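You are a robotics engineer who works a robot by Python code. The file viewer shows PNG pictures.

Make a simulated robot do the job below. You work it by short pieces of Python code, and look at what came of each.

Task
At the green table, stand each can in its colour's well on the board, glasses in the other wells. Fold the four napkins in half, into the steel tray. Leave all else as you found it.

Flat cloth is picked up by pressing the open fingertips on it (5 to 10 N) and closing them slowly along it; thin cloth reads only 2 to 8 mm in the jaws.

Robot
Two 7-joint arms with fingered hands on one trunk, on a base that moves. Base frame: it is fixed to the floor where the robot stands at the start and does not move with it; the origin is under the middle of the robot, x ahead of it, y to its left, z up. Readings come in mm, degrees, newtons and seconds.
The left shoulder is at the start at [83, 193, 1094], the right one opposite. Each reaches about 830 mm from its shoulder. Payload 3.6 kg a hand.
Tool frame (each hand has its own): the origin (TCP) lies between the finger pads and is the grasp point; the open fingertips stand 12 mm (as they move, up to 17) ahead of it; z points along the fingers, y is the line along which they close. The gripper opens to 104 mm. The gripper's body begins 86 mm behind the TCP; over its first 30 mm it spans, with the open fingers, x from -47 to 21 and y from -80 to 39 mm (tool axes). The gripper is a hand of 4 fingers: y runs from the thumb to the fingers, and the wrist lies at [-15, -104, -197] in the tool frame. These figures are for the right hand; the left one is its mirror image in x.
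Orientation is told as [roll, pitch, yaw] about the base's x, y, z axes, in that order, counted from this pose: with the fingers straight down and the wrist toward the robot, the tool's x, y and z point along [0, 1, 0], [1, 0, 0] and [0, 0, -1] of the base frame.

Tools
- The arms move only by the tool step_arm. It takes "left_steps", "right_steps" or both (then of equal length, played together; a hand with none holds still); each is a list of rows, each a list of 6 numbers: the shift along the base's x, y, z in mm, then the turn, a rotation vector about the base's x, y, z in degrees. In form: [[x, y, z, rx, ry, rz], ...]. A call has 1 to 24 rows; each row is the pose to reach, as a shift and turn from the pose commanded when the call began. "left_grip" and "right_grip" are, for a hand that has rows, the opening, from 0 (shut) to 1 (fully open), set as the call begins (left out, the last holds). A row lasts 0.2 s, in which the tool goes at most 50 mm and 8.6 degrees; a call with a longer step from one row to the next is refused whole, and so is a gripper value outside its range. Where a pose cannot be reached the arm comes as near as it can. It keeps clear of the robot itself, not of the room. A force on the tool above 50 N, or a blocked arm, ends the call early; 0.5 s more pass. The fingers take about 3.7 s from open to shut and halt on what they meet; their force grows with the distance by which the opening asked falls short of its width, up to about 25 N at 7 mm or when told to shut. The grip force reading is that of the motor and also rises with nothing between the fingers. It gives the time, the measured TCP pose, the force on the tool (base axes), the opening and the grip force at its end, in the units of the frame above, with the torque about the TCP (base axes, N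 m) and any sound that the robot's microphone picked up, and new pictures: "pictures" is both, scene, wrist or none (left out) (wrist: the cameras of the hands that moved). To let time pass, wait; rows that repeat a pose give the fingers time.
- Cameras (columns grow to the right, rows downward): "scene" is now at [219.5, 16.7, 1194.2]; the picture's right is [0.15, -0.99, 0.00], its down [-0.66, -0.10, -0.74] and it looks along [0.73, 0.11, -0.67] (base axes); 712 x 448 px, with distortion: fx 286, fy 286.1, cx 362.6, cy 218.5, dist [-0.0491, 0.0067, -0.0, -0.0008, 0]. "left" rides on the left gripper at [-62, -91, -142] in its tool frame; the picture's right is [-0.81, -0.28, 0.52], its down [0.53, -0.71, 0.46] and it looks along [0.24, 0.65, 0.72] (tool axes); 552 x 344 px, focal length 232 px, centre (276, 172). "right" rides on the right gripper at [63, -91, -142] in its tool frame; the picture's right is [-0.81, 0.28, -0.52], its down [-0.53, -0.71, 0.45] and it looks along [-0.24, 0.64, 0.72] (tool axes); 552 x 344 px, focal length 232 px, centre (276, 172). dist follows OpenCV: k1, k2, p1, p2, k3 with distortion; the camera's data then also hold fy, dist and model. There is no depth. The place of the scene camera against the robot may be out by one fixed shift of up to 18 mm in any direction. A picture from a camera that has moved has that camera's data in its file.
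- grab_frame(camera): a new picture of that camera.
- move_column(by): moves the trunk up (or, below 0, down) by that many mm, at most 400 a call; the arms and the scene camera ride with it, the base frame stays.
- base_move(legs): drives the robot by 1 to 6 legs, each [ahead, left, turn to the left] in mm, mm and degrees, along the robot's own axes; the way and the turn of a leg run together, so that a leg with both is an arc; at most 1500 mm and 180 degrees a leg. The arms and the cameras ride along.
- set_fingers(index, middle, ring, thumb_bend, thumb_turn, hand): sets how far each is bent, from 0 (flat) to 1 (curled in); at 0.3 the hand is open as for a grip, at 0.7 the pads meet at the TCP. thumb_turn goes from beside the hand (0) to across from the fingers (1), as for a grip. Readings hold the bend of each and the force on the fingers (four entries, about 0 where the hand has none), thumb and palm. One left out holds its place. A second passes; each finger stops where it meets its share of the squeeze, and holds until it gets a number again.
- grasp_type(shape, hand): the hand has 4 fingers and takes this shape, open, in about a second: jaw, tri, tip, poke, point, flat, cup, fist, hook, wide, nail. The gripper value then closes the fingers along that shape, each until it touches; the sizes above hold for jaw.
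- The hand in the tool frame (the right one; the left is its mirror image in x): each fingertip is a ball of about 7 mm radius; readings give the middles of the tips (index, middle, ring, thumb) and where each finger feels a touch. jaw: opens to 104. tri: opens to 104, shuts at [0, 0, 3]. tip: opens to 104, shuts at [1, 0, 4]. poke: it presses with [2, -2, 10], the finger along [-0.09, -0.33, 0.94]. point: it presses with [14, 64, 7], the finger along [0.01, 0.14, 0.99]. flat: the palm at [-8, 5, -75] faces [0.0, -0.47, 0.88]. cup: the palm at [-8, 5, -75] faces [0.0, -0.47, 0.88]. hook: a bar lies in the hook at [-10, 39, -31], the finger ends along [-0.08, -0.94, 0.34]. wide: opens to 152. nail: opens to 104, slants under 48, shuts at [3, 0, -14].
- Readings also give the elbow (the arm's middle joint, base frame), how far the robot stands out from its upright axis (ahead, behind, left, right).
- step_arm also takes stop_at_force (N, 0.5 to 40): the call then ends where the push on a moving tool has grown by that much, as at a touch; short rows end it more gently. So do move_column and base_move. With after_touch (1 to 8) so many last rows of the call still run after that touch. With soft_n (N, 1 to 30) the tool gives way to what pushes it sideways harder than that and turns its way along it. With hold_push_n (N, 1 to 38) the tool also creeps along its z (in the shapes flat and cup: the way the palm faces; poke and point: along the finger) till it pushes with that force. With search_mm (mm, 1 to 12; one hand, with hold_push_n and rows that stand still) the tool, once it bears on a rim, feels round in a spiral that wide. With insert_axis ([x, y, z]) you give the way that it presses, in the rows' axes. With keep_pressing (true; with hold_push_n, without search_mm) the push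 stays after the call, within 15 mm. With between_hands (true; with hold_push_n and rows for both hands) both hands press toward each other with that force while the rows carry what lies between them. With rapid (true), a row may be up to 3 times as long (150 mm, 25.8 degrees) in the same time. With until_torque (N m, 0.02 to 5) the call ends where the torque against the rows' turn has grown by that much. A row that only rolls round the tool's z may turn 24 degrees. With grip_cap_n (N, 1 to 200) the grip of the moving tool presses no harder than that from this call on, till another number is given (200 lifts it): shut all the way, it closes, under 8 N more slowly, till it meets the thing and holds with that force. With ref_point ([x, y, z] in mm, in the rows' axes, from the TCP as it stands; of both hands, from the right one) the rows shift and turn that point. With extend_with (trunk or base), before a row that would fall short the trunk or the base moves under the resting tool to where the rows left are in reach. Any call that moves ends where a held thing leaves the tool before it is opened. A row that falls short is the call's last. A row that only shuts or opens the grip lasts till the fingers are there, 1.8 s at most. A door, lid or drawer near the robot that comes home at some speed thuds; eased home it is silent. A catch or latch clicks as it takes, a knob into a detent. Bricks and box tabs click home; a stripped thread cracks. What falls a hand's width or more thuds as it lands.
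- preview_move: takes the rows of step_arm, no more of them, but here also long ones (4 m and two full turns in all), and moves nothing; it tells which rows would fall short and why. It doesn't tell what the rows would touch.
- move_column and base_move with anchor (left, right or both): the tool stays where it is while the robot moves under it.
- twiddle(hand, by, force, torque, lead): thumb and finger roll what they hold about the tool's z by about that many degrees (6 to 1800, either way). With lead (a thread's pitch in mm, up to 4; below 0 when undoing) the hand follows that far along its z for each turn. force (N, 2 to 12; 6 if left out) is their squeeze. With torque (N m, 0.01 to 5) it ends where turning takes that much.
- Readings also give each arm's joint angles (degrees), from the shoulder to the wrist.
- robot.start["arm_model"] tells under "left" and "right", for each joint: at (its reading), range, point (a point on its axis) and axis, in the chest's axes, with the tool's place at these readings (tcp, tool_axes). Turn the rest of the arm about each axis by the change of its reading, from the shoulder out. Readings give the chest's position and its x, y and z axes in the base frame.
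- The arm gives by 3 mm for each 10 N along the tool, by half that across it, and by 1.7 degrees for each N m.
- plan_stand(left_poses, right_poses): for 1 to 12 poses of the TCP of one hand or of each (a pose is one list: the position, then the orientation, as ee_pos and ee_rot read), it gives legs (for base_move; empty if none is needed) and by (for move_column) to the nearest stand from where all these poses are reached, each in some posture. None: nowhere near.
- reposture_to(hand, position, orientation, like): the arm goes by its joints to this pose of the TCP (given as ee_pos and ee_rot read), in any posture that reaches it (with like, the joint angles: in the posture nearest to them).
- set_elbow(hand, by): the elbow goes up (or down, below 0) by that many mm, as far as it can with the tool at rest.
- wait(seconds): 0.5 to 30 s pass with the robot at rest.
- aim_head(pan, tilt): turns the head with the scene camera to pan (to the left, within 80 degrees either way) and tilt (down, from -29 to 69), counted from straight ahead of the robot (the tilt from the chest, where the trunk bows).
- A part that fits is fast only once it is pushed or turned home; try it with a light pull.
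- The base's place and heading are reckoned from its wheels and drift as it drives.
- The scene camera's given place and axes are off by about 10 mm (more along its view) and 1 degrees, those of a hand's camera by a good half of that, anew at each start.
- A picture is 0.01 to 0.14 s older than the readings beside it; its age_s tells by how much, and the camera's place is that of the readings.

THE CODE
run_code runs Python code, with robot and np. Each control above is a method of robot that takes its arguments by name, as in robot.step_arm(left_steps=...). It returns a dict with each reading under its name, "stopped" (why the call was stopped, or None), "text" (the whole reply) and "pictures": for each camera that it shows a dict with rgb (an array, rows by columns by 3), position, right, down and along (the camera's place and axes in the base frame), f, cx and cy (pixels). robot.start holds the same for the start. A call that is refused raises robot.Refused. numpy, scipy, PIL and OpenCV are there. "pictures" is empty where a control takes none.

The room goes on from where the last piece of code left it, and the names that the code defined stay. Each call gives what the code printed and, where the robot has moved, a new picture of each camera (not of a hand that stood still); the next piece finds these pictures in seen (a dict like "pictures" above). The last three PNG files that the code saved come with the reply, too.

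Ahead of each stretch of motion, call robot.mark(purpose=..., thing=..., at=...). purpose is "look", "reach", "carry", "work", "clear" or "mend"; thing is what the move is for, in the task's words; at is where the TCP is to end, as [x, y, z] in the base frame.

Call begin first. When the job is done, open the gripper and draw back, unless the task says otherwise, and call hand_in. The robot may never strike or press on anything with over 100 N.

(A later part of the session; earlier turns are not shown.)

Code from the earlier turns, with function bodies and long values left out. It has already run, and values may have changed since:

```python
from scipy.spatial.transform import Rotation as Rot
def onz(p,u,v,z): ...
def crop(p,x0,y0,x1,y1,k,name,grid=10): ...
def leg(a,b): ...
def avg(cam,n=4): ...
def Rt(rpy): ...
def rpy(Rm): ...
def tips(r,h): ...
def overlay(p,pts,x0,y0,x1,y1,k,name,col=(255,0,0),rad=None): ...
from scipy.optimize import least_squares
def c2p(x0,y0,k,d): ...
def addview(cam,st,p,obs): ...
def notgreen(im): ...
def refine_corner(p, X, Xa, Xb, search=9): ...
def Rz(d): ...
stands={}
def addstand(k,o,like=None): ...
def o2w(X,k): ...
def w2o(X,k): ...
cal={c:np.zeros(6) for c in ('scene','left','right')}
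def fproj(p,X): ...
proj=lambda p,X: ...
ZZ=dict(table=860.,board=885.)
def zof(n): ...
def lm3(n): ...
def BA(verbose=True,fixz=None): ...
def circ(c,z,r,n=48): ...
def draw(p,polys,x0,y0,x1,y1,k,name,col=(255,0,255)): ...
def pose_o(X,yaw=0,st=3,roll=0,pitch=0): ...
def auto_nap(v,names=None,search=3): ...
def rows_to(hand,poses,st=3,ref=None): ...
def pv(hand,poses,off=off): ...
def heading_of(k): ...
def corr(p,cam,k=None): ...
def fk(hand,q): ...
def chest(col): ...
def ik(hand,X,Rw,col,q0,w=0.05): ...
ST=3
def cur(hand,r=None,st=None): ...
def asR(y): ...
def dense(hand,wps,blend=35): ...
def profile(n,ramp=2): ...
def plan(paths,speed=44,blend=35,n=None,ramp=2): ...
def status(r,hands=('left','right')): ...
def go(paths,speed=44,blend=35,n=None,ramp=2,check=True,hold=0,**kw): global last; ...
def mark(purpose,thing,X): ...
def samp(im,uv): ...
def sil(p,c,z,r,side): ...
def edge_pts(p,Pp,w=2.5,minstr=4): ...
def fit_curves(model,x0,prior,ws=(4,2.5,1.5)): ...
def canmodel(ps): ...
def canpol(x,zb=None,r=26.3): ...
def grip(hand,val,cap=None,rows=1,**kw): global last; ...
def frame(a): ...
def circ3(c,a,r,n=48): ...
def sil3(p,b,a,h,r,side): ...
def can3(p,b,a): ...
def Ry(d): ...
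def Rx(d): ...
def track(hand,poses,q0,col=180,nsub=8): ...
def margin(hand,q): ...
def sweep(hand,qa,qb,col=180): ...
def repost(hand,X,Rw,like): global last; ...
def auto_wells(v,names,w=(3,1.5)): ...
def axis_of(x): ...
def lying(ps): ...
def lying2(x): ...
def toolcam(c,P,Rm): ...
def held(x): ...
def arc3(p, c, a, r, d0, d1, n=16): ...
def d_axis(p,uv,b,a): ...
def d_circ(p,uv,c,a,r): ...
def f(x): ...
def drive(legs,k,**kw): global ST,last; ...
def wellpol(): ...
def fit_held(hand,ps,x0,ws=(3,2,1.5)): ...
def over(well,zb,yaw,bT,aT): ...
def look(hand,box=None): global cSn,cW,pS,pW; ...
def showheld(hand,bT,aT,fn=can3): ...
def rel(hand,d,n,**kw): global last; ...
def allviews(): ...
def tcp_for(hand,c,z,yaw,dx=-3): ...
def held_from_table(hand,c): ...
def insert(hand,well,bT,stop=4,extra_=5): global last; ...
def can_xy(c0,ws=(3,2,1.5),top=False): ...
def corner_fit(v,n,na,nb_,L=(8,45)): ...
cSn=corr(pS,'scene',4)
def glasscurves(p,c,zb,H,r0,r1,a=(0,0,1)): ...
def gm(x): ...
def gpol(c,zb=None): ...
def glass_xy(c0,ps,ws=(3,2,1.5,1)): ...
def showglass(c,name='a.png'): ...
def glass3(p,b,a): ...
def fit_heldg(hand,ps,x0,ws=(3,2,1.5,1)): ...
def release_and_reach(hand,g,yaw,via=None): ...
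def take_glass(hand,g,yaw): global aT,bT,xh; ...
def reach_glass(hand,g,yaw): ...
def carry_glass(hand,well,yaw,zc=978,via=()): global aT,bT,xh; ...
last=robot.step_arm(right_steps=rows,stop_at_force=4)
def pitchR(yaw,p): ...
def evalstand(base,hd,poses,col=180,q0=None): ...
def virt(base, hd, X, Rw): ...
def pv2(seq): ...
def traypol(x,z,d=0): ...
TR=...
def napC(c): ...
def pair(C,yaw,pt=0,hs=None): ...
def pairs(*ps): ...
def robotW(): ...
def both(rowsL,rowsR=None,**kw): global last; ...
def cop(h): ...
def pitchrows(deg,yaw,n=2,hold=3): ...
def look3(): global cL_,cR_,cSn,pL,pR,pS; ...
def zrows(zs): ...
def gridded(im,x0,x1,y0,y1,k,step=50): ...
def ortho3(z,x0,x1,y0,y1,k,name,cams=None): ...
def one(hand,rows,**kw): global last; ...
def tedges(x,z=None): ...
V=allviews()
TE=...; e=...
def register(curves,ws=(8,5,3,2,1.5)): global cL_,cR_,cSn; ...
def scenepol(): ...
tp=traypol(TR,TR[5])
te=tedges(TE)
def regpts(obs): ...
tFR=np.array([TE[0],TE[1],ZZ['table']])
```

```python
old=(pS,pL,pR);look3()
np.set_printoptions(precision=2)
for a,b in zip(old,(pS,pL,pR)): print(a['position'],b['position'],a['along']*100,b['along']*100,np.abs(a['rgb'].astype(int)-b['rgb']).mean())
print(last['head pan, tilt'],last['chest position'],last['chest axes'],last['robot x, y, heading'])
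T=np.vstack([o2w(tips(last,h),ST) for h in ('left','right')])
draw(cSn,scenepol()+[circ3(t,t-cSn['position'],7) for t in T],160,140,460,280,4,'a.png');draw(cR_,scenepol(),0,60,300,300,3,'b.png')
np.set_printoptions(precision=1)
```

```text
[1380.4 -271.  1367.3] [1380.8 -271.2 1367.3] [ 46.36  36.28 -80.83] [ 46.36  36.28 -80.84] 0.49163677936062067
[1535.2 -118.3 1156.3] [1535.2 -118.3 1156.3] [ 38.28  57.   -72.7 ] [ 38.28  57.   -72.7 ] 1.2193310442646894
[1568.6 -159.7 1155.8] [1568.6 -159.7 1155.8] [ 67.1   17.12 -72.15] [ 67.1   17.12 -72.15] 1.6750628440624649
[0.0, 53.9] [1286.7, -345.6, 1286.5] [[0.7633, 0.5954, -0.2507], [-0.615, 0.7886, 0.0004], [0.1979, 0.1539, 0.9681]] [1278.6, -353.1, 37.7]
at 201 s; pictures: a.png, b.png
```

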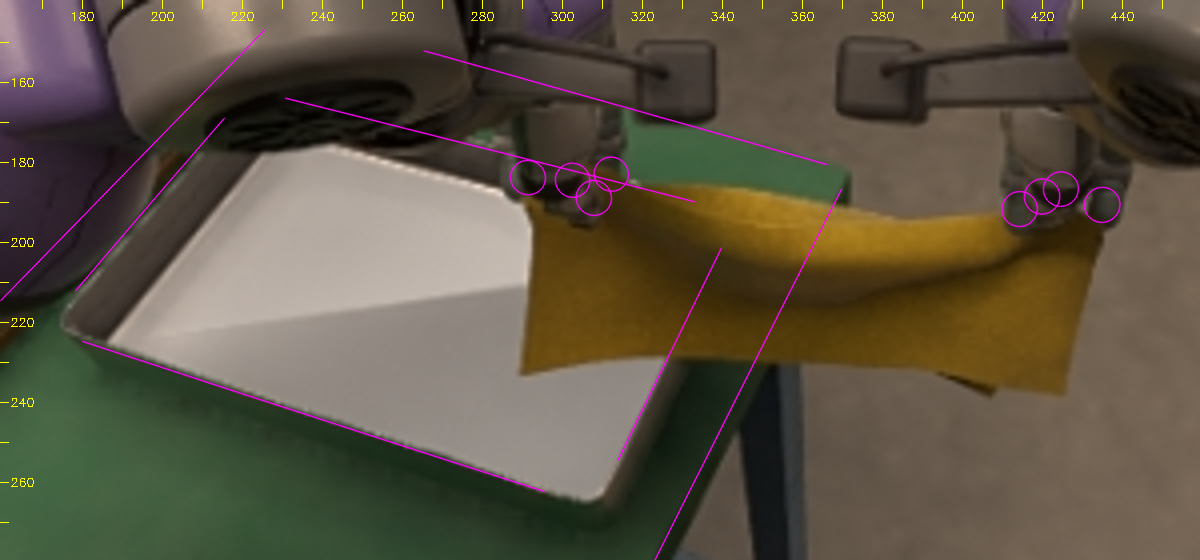

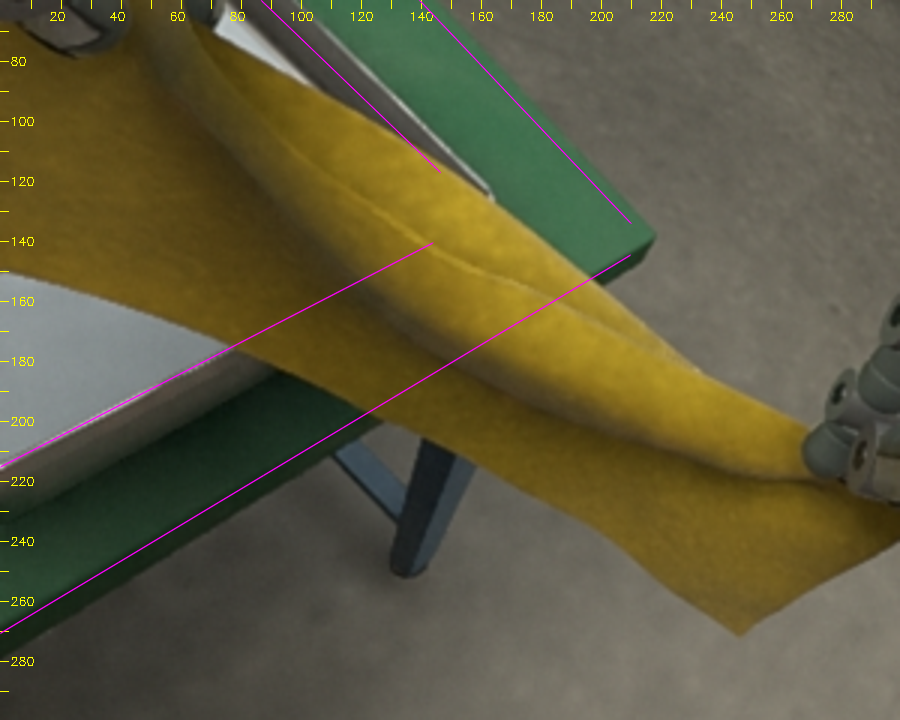

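```python
def corr(p,cam,k=None):
    A=np.stack([p['right'],p['down'],p['along']],1);c=cal[cam]
    U,_,Vt=np.linalg.svd(A);A=U@Vt
    pos=p['position']+A@c[:3];A=A@Rot.from_rotvec(c[3:],degrees=True).as_matrix()
    pos=o2w(pos,k);A=Rz(stands[k]['x'][2])@A
    if cam=='scene': pos=pos+cal['shift'][:3]
    q=dict(p);q.update(position=pos,right=A[:,0],down=A[:,1],along=A[:,2]);return q
keep6=stands.pop(6);BA();stands[6]=keep6
V=allviews()
TR,e=fit_curves(lambda x:[(p,Pp) for p in (V['S10'],V['R3'],V['S3']) for Pp in traypol(x,x[5])],TR,np.full(6,10.),ws=(2,1.5));print(TR,e)
tp=traypol(TR,TR[5])
regpts([('scene',lm3('bFL'),(116.8,259.8)),('scene',tFR,(371.8,182.8)),('left',tFR,(350.2,125.5)),('right',tFR,(217.5,138))])
register([('scene',tp[0]),('scene',te[0][10:]),('left',tp[0]),('left',tp[3][6:]),('left',te[1][:10]),('left',tp[2][5:])],ws=(2,1.5))
draw(cSn,scenepol(),60,150,420,400,3,'a.png');draw(cL_,scenepol(),100,100,420,344,3,'b.png');print(robotW());status(last)
```

```text
scene [0.89, -3.47, 9.49, -0.86, -0.28, 0.51] sd [0.77, 1.1, 1.03, 0.05, 0.06, 0.05]
left [0.08, 2.02, 2.76, -0.43, -0.3, -0.37] sd [1.02, 1.02, 1.75, 0.07, 0.07, 0.07]
right [-3.0, 3.57, -1.8, -0.19, 0.08, 0.09] sd [1.46, 1.08, 1.93, 0.08, 0.1, 0.1]
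shift [-5.22, -5.65, -1.06, -0.0, -0.0, -0.0] sd [0.57, 0.67, 2.25, 0.01, 0.01, 0.01]
stand 0 [ 17.7 -66.6  -3.8]
stand 2 [ 22.7 -28.9  -2.2]
stand 4 [-1.6 -0.1  0.1]
stand 5 [-2.1 -5.1  0.1]
{'table': np.float64(851.8903795272427), 'board': np.float64(880.1470458165949)} [0.5 0.6]
scene 3 28 rms 0.31 []
right 3 13 rms 0.28 []
left 3 14 rms 0.20 []
scene 0 16 rms 0.28 []
scene 0 11 rms 0.43 []
scene 2 16 rms 0.39 []
left 2 9 rms 0.26 []
right 2 14 rms 0.51 []
scene 3 10 rms 0.29 []
right 3 2 rms 0.19 []
scene 3 14 rms 0.35 []
right 3 4 rms 0.17 []
scene 4 19 rms 0.32 []
left 4 7 rms 0.28 []
right 4 3 rms 0.25 []
left 4 1 rms 0.03 []
left 4 3 rms 0.35 []
scene 5 16 rms 0.21 []
[ 510.6 -203.     1.1  155.7   91.5  893.3] 0.12055908492852056
shift [-6.2 -5.7 -1.6] [-3.1 -0.3  0.8 -0.5  0.2 -1.1  1.1  0.2]
stand shift [ 4.5  4.3 -0.3] 0.22
[np.float64(136.58720583081345), np.float64(196.64304520910903), np.float64(-69.85599218680046)]
left t 200.2 [ 369.1 -185.8 1014.9] [  0.1   0.3 -72.5] F [-0.  -0.1 -0.2] w 10.2 gf 12.2 ff [0.1, 0.0, 0.1, 0.0, 0.0, 0.0] q [76, 41, -72, 126, 36, -91, 73] el [ 581.6   87.9 1169. ]
right t 200.2 [ 200.2 -245.  1014.2] [  0.2  -0.3 -72.9] F [ 0.1 -0.1 -0.4] w 0.0 gf 18.0 ff [0.1, 0.0, 0.1, 0.0, 0.0, 0.1] q [56, 34, -50, 127, 24, -103, 62] el [-108.8 -135.2 1091. ]
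at 201 s; pictures: a.png, b.png
```

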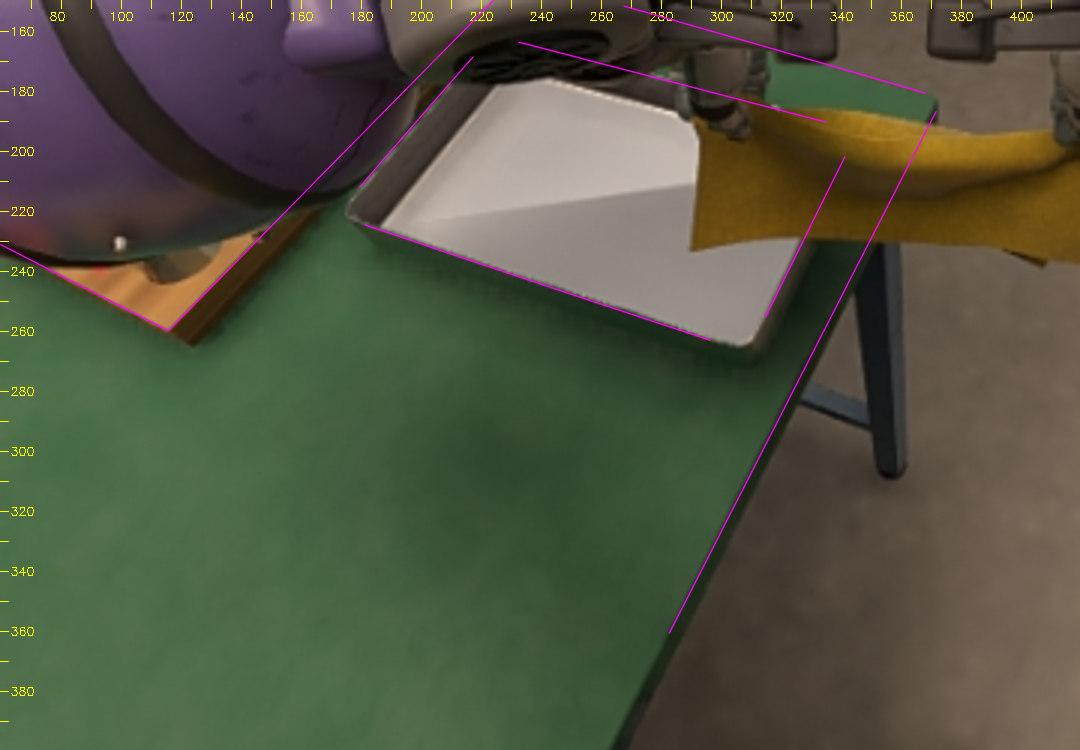

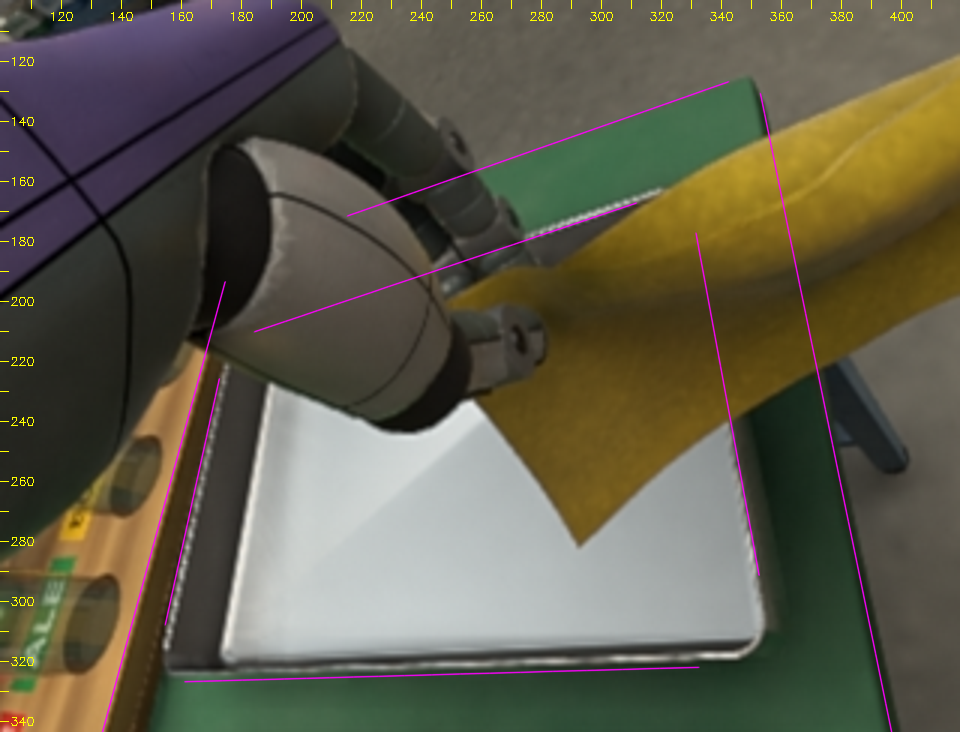

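```python
def pairstate():
    (pl,Rl),(pr,Rr)=cur('left'),cur('right');d=pl-pr;yaw=np.degrees(np.arctan2(d[1],d[0]))-90
    pt=np.mean([np.degrees(np.arcsin((Rz(-yaw)@Rm[:,2])[0])) for Rm in (Rl,Rr)])
    return np.array([*(pl+pr)/2,yaw,pt,d[2]/2,np.linalg.norm(d[:2])/2])
def pair_rows(wps,speed=40,blend=25,ramp=2):
    # wps: [x,y,z,yaw,pitch,dz,hs]
    s0=pairstate();A=np.array([s0]+[list(w) for w in wps],float);wt=np.array([1,1,1,5.6,5.6,1,1])
    d=np.array([max(np.linalg.norm((b-a)[:3])+abs(b[3]-a[3])*1.6+abs(b[5]-a[5]),5.6*np.linalg.norm((b-a)[3:5]),1e-2) for a,b in zip(A[:-1],A[1:])]);sk=np.r_[0,np.cumsum(d)]
    n=max(int(sk[-1]),2);ss=np.linspace(0,sk[-1],n);D=np.stack([np.interp(ss,sk,A[:,j]) for j in range(7)],1);b=min(blend,n-1)
    if len(wps)>1 and b>1:
        E=np.vstack([2*D[0]-D[b:0:-1],D,2*D[-1]-D[-2:-b-2:-1]]);k=np.bartlett(2*b+1);k/=k.sum();D=np.stack([np.convolve(E[:,j],k,'valid') for j in range(7)],1)
    N=1
    while profile(N,ramp)[1]*sk[-1]>speed: N+=1
    f,_=profile(N,ramp);B=np.stack([np.interp(f,np.linspace(0,1,n),D[:,j]) for j in range(7)],1);Rb=Rz(stands[ST]['x'][2]);out={}
    for h,sg in (('left',1),('right',-1)):
        p0,Rr=cur(h);dR0=Rot.from_matrix(pitchR(s0[3],s0[4]).T@Rr).as_rotvec();rows=[]
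        for q,ff in zip(B,f):
            X=q[:3]+Rz(q[3])@[0,sg*q[6],0]+[0,0,sg*q[5]];Rw=pitchR(q[3],q[4])@Rot.from_rotvec(dR0*(1-ff)).as_matrix()
            rows.append([*map(float,(X-p0)@Rb),*map(float,Rot.from_matrix(Rw@Rr.T).as_rotvec(degrees=True)@Rb)])
        out[h+'_steps']=rows
    return out
def gopair(wps,speed=40,blend=25,ramp=2,hold=0,**kw):
    global last
    st=pair_rows(wps,speed,blend,ramp)
    if hold: st={k:v+[v[-1]]*hold for k,v in st.items()}
    if len(st['left_steps'])>24: raise Exception('rows %d'%len(st['left_steps']))
    t=robot.preview_move(**st)['text']
    if 'fall short' in t: print(t[:800]);raise Exception('short')
    last=robot.step_arm(**st,**kw);status(last);print('pair',pairstate());return last
print(pairstate());hs=pairstate()[6]
TY=TR[2]-90
gopair([[430,-300,1012,-85,5,0,hs],[513,-345,1000,TY,10,-5,hs],[513,-345,955,TY,10,-8,hs]],speed=36)
look3()
```

```text
[ 284.6 -215.4 1014.5  -70.7    0.     0.3   89.5]
left t 204.1 [ 603.4 -342.9  947.1] [ -0.1  -9.8 -89.1] F [ 0.   0.4 -0.6] w 9.9 gf 11.6 ff [0.0, 0.0, 0.0, 0.1, 0.0, 0.0] q [77, 39, -67, 59, 72, -36, -3] el [ 574.8   76.4 1169. ]
right t 204.1 [ 424.8 -346.3  963. ] [  0.   -9.9 -89.1] F [ 0.   0.  -0.2] w 0.0 gf 18.3 ff [0.0, 0.1, 0.0, 0.0, 0.0, 0.0] q [79, -7, -76, 56, 13, -82, 83] el [ 127.5 -137.6 1157. ]
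pair [ 514.1 -344.6  955.   -88.9    9.8   -7.9   89.3]
at 205 s; pictures: scene, right, left
```

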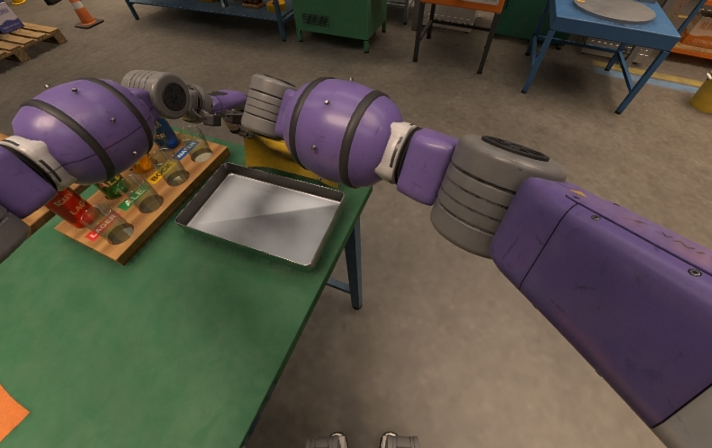

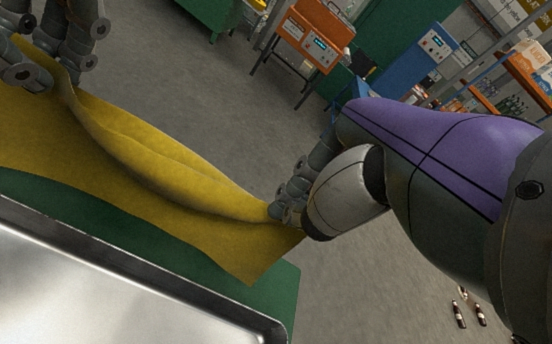

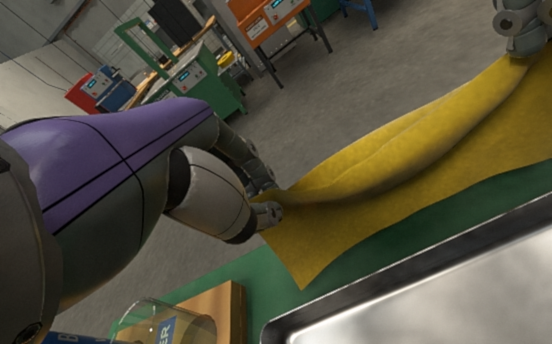

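```python
gopair([[512,-290,945,TY,15,-7,hs],[511.5,-245,925,TY,18,-5,hs]],speed=18)
look3()
```

```text
left t 206.9 [ 600.7 -243.1  919.9] [  0.2 -18.2 -88.7] F [-0.2  0.6 -0.8] w 9.9 gf 12.1 ff [0.1, 0.0, 0.1, 0.0, 0.0, 0.1] q [58, 58, -62, 88, 51, -22, 20] el [ 613.5  195.3 1156. ]
right t 206.9 [ 421.8 -246.7  930.4] [ -0.3 -18.1 -88.8] F [-0.1  0.  -0.4] w 0.0 gf 18.6 ff [0.0, 0.0, 0.0, 0.0, 0.0, 0.0] q [75, -6, -92, 74, 7, -96, 101] el [ 120.6 -126.  1129. ]
pair [ 511.2 -244.9  925.1  -88.8   18.1   -5.2   89.4]
at 207 s; pictures: scene, right, left
```

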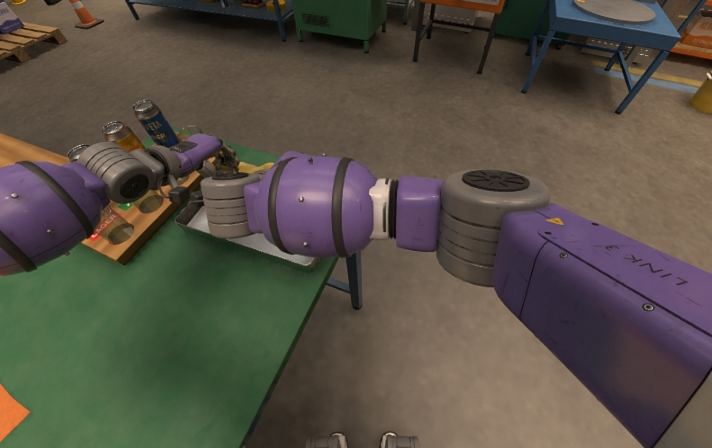

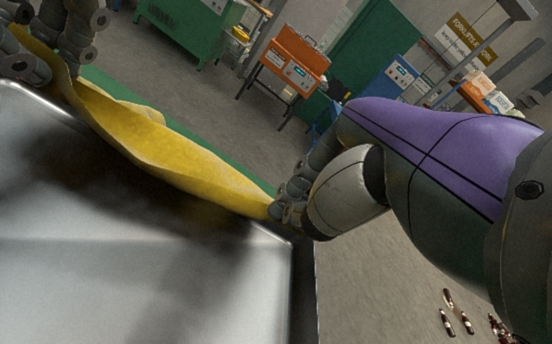

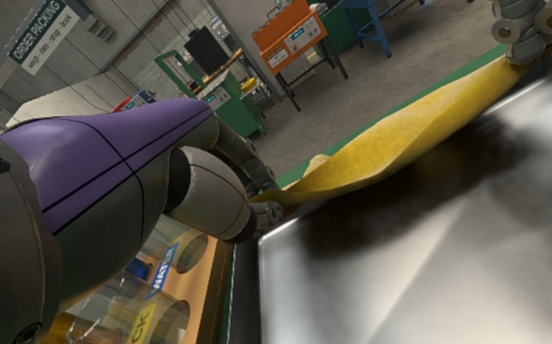

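```python
gopair([[511,-208,897,TY,19,-2,hs],[510,-176,875,TY,20,0,hs]],speed=16,blend=15)
look3()
```

```text
left t 209.4 [ 599.5 -174.2  874.9] [ -0.1 -19.9 -88.9] F [-0.2  0.8 -0.8] w 9.9 gf 12.3 ff [0.1, 0.1, 0.0, 0.0, 0.0, 0.0] q [39, 64, -53, 94, 36, -12, 30] el [ 611.3  254.8 1145. ]
right t 209.4 [ 420.4 -177.8  874.7] [  0.4 -20.  -89. ] F [ 0.1  0.2 -0.3] w 0.0 gf 18.6 ff [0.0, 0.0, 0.0, 0.0, 0.1, 0.0] q [61, -10, -92, 73, -8, -100, 104] el [ 123.   -75.3 1074. ]
pair [ 509.9 -176.   874.8  -88.8   20.     0.1   89.6]
at 209 s; pictures: scene, right, left
```

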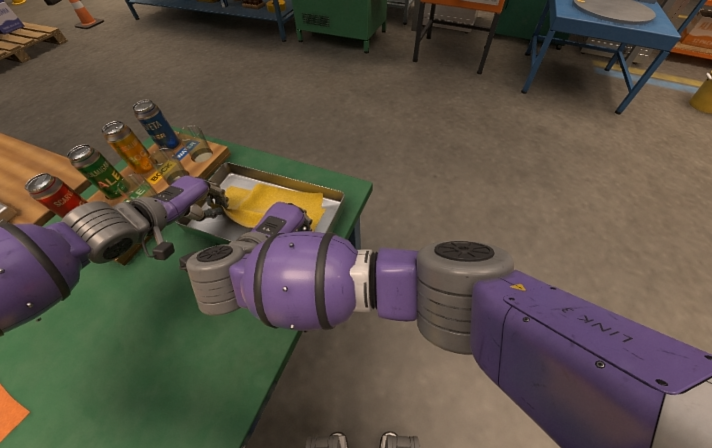

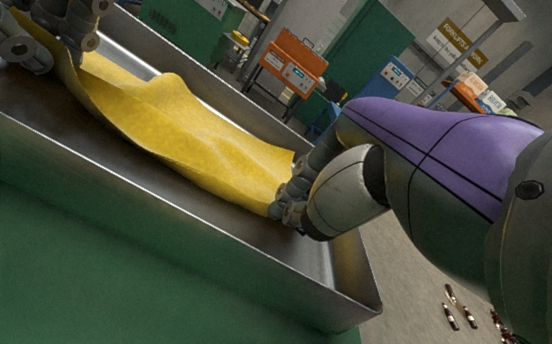

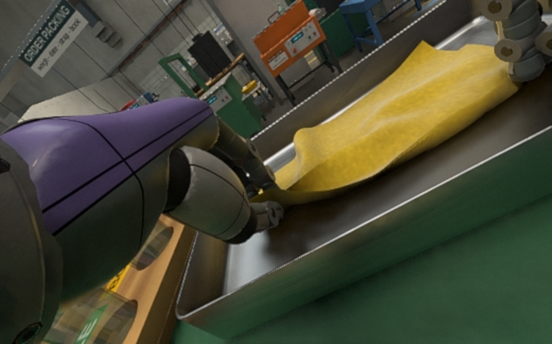

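```python
ortho3(857,330,690,-330,-80,2,'a.png');crop(pS,170,150,360,280,6,'b.png')
```

```text
at 209 s; pictures: a.png, b.png
```

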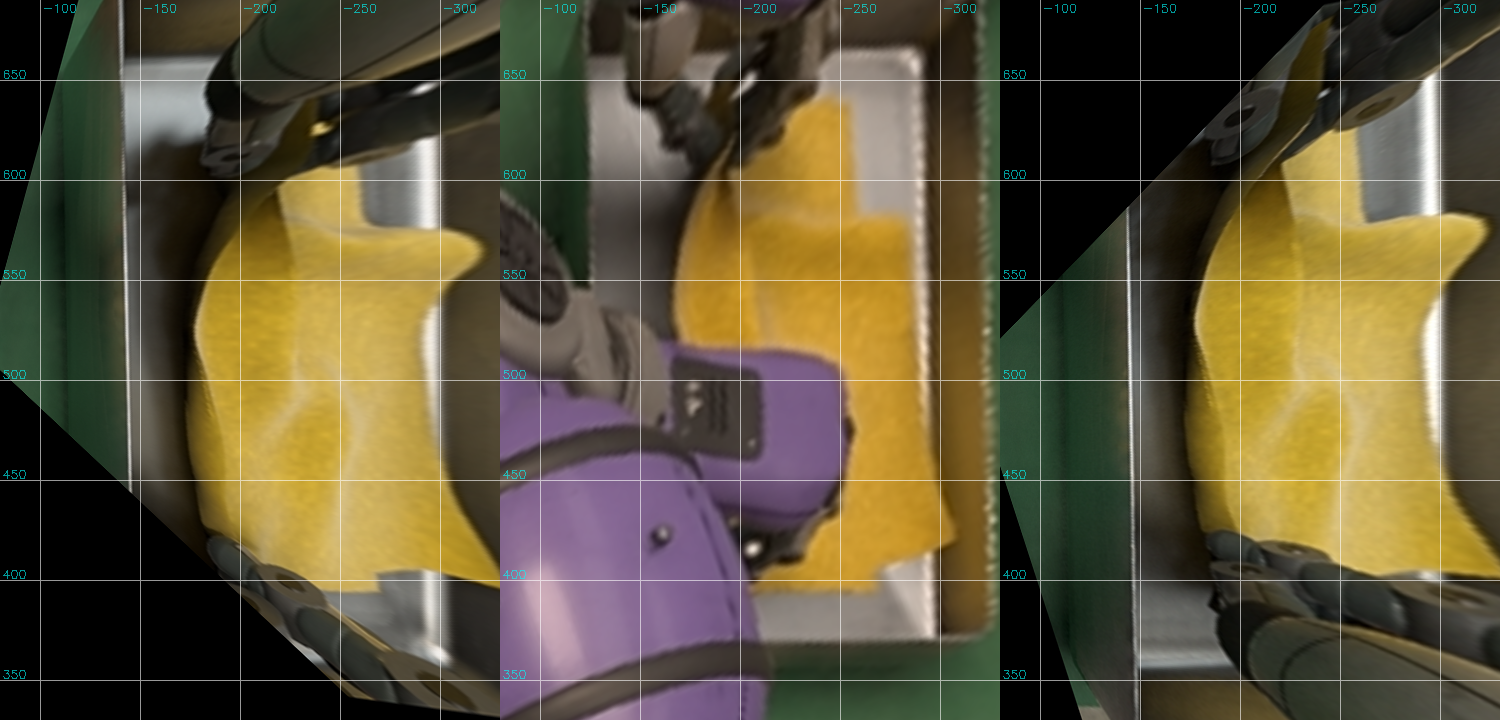

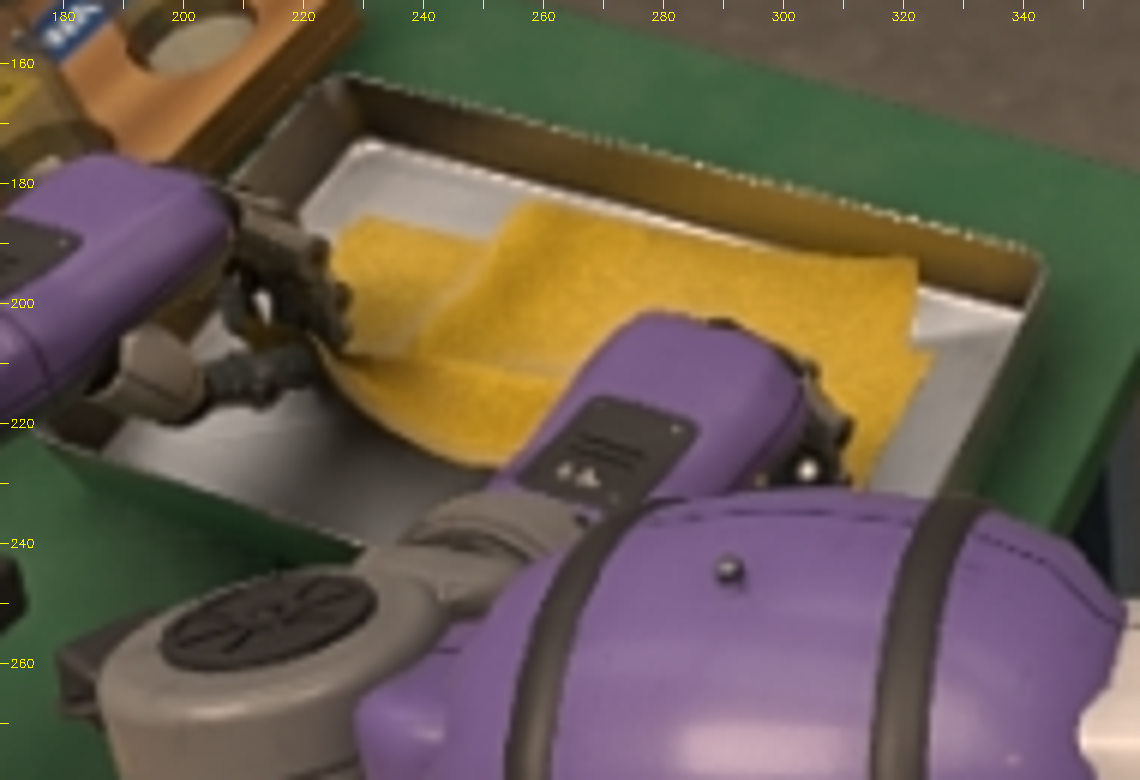

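```python
pl_,_=cur('left');pr_,_=cur('right')
go({'left':[(pl_+[1,9,0],None)],'right':[(pr_+[-2,18,0],None)]},n=4)
look3();crop(pS,170,150,360,280,6,'b.png')
mark('clear','yellow napkin',cur('right')[0]+[0,0,90])
both([[0,0,z,0,0,0] for z in (0,0,1,2,3,4,5)],left_grip=0.3,right_grip=0.3)
look3();crop(pS,170,150,360,280,6,'a.png')
```

```text
left t 210.7 [ 600.1 -166.2  875.3] [ -0.1 -19.9 -88.9] F [-0.4  0.8 -0.7] w 9.9 gf 12.0 ff [0.0, 0.0, 0.1, 0.0, 0.0, 0.0] q [37, 65, -51, 95, 36, -12, 30] el [ 611.5  262.  1148. ]
right t 210.7 [ 417.9 -159.7  874.7] [  0.4 -20.1 -89. ] F [ 0.2  0.  -0.2] w 0.0 gf 18.2 ff [0.0, 0.1, 0.1, 0.1, 0.0, 0.0] q [60, -10, -93, 76, -9, -102, 104] el [ 122.9  -69.  1068. ]
left t 213.3 [ 599.7 -165.5  880.1] [ -0.1 -19.9 -88.9] F [-0.1  0.9 -1. ] w 30.7 gf 0.1 ff [0.0, 0.0, 0.1, 0.0, 0.1, 0.0] q [37, 66, -51, 96, 36, -13, 31] el [ 612.1  263.9 1150. ]
right t 213.3 [ 418.1 -159.7  879.7] [  0.4 -20.  -89. ] F [-0.1  0.1 -0.4] w 29.7 gf 0.0 ff [0.1, 0.0, 0.0, 0.0, 0.1, 0.1] q [60, -10, -92, 76, -9, -103, 104] el [ 122.3  -70.9 1070. ]
left [[-6.5, 21.9, 3.5], [11.0, 22.0, 3.3], [28.1, 23.0, 0.8], [-0.5, -24.0, 3.1]]
right [[5.7, 23.2, 4.1], [-10.8, 23.3, 3.9], [-27.8, 23.6, 0.8], [1.1, -23.9, 2.8]]
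at 213 s; pictures: scene, right, left, b.png, a.png
```

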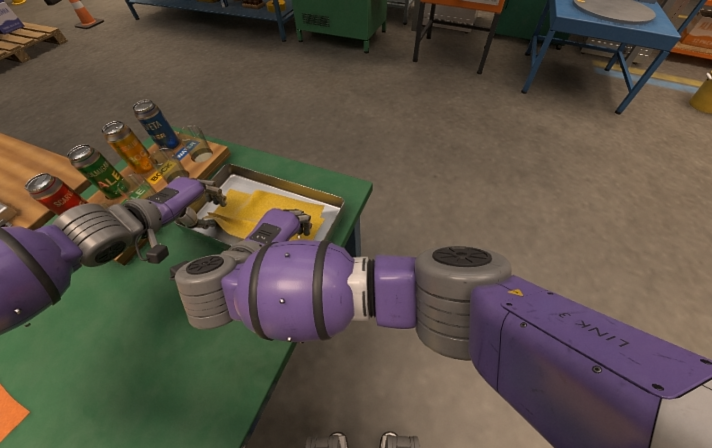

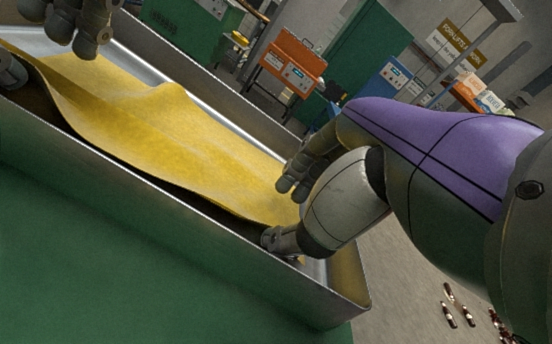

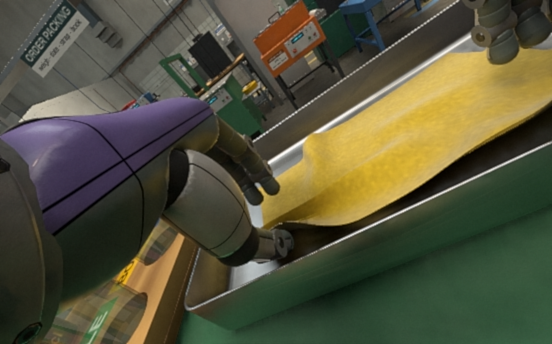

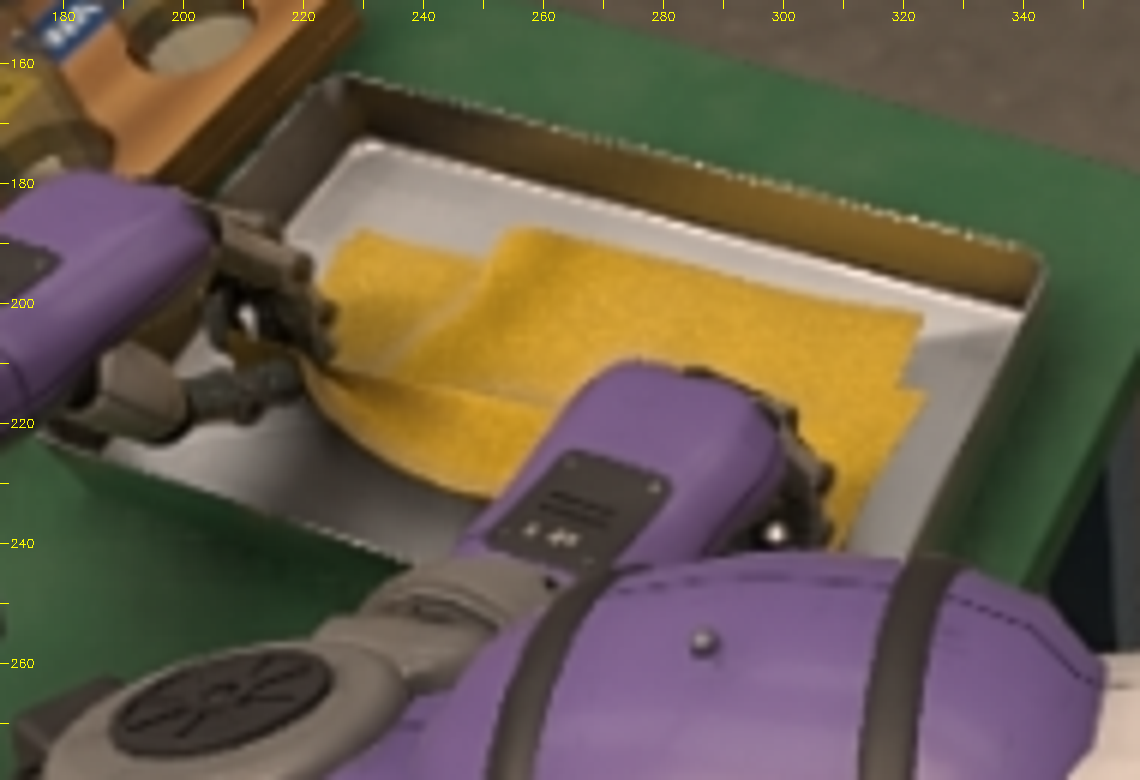

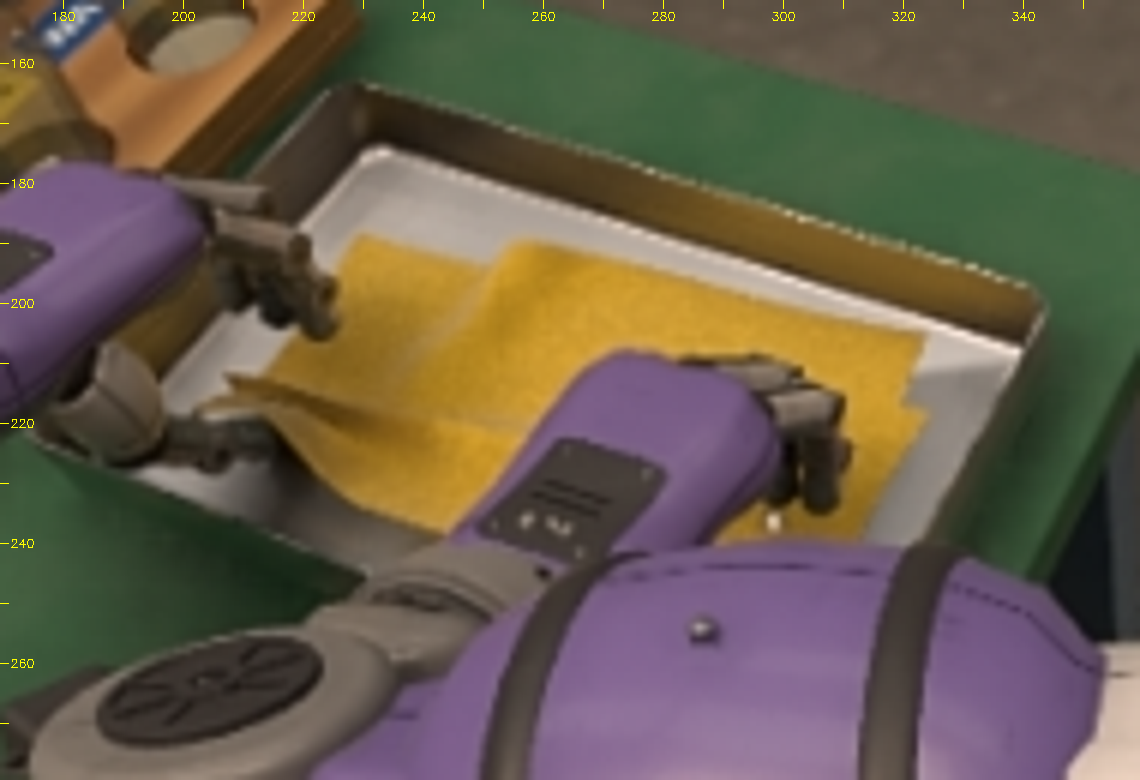

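```python
ps=pairstate()
gopair([[ps[0],ps[1]+14,ps[2]+32,TY,20,0,hs],[ps[0]-5,ps[1]+70,ps[2]+100,TY+6,12,0,hs],[470,20,1010,-72,0,0,hs]],speed=36,blend=14)
look3();crop(pS,170,150,360,280,6,'b.png');ortho3(857,330,690,-330,-80,2,'a.png')
```

```text
left hand would fall short: row 10 (row 10: joint 4 at its end (1 is at the shoulder); short by 8.0 mm and 1.0 degrees; the last pose is in reach with the trunk moved by -250.0 mm; with extend_with the robot looks for a place from which the rows are in reach)
left fingertips at the last pose, as now bent (base frame): [[1316.0, 99.0, 1006.0], [1306.0, 113.0, 1006.0], [1297.0, 127.0, 1009.0], [1275.0, 77.0, 1007.0]]
right fingertips at the last pose, as now bent (base frame): [[1414.0, -37.0, 1006.0], [1424.0, -50.0, 1006.0], [1433.0, -63.0, 1009.0], [1379.0, -68.0, 1007.0]]
Traceback (most recent call last):
  File "code88", line 3, in <module>
    gopair([[ps[0],ps[1]+14,ps[2]+32,TY,20,0,hs],[ps[0]-5,ps[1]+70,ps[2]+100,TY+6,12,0,hs],[470,20,1010,-72,0,0,hs]],speed=36,blend=14)
    ~~~~~~^^^^^^^^^^^^^^^^^^^^^^^^^^^^^^^^^^^^^^^^^^^^^^^^^^^^^^^^^^^^^^^^^^^^^^^^^^^^^^^^^^^^^^^^^^^^^^^^^^^^^^^^^^^^^^^^^^^^^^^^^^^^^
  File "code83", line 29, in gopair
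    if 'fall short' in t: print(t[:800]);raise Exception('short')
                                         ^^^^^^^^^^^^^^^^^^^^^^^^
Exception: short
at 213 s; pictures: scene
```

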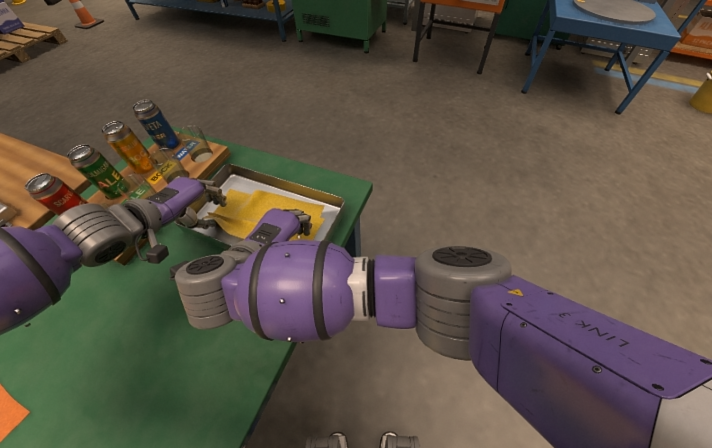

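```python
def relW(a,l):
    x,y,h=robotW();return np.array([x,y])+(Rz(h)@[a,l,0])[:2]
hd=robotW()[2]
gopair([[ps[0],ps[1]+14,ps[2]+32,TY,20,0,hs],[ps[0]-10,ps[1]+30,ps[2]+95,TY+3,14,0,hs],[*relW(470,0),1040,hd,0,0,90]],speed=38,blend=14)
look3();crop(pS,160,150,360,280,6,'b.png');ortho3(857,330,690,-330,-80,2,'a.png')
```

```text
left t 216.3 [ 384.5 -212.6 1039.8] [  0.1   0.  -69.8] F [ 0.1 -0.3  0. ] w 30.7 gf 0.1 ff [0.1, 0.0, 0.0, 0.0, 0.1, 0.0] q [63, 32, -50, 120, 30, -101, 57] el [ 541.6   80.7 1112. ]
right t 216.3 [ 215.6 -275.4 1040.1] [  0.   -0.1 -69.7] F [ 0.1 -0.1 -0.2] w 29.7 gf 0.0 ff [0.0, 0.0, 0.0, 0.0, 0.0, 0.0] q [75, 39, -64, 121, 37, -94, 68] el [-115.5 -176.1 1164. ]
pair [ 300.  -244.  1039.9  -69.6    0.1   -0.1   90.1]
at 216 s; pictures: scene, right, left, b.png, a.png
```

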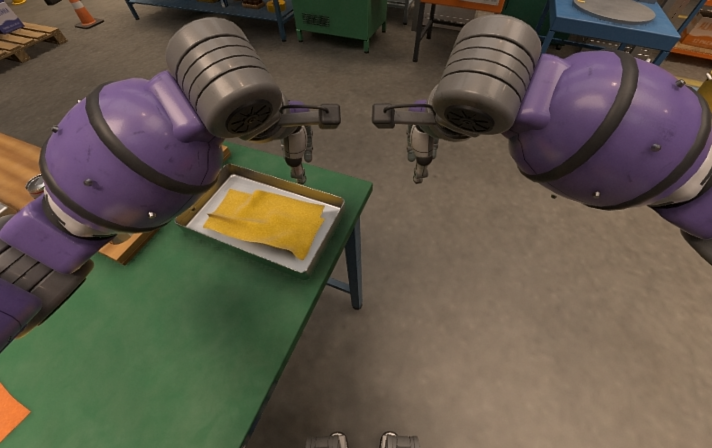

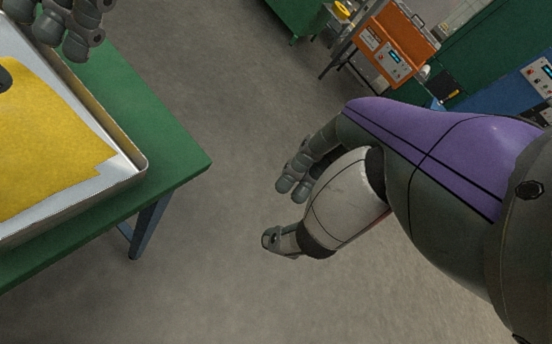

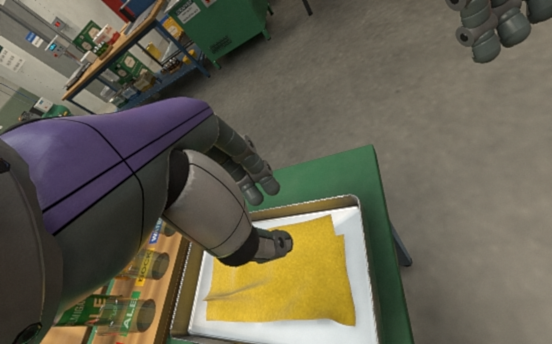

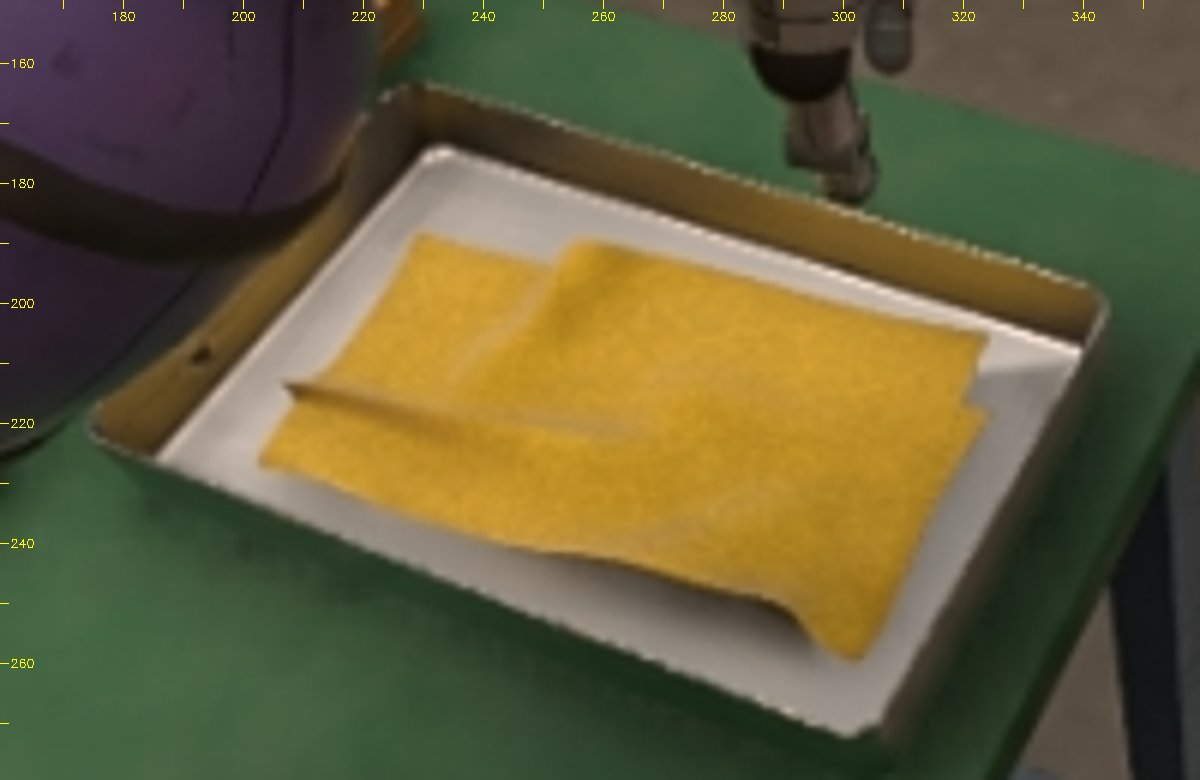

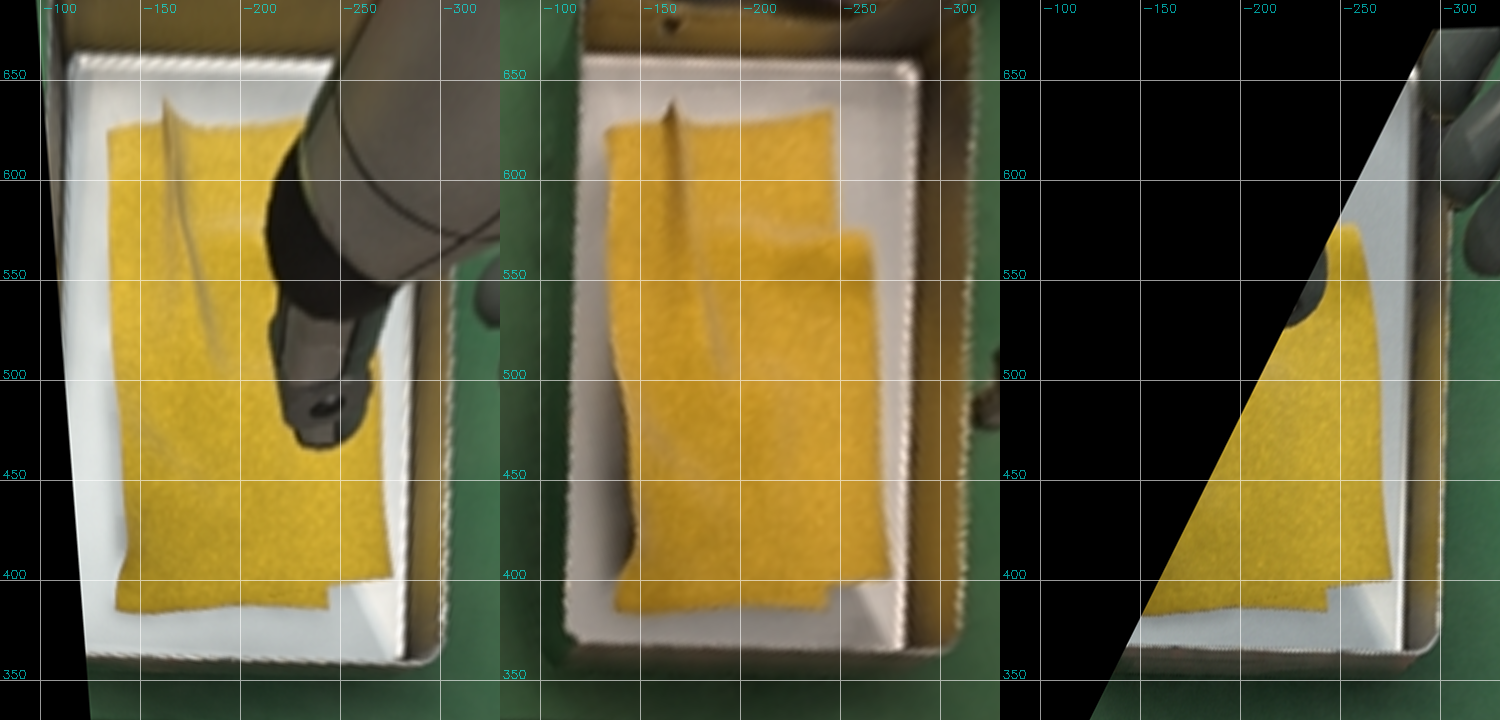

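```python
TR0=TR.copy()
def fit_tray(ps,ws=(4,3,2,1.5)):
    global TR
    x,e=fit_curves(lambda x:[(p,Pp) for p in ps for Pp in traypol([*x,*TR0[3:5]],TR0[5])],TR[:3],np.array([10,10,3.]),ws=ws);TR=np.array([*x,*TR0[3:]]);print('tray',TR,e)
TR=TR0+[0,6,-1,0,0,0];fit_tray([cSn]);draw(cSn,traypol(TR,TR[5]),160,150,360,280,5,'a.png')
mark('mend','yellow napkin',[428,-160,868])
go({'left':[([600,-175,1000],-82)],'right':[([425,-200,965],-84),([442,-192,880],-86)]},right_grip=0.04,speed=34)
look3();crop(pL,200,60,552,330,3,'b.png');crop(pR,0,20,360,300,3,'c.png')
```

```text
tray [ 508.  -194.6   -1.4  155.7   91.5  893.3] 0.2596297480009214
left t 219.3 [ 600.5 -175.4 1000.2] [ -0.1   0.1 -82. ] F [-0.1  0.1 -0.2] w 30.7 gf 0.0 ff [0.0, 0.0, 0.0, 0.1, 0.1, 0.0] q [52, 61, -37, 103, 58, -63, 19] el [ 619.2  216.6 1164. ]
right t 219.3 [ 441.  -191.2  879.8] [ -0.4   0.3 -86. ] F [ 0.1 -0.  -0.1] w 3.6 gf 0.1 ff [0.1, 0.1, 0.0, 0.0, 0.0, 0.1] q [73, -10, -90, 68, 22, -88, 98] el [ 134.6 -111.5 1124. ]
at 219 s; pictures: scene, right, left, a.png, b.png, c.png
```

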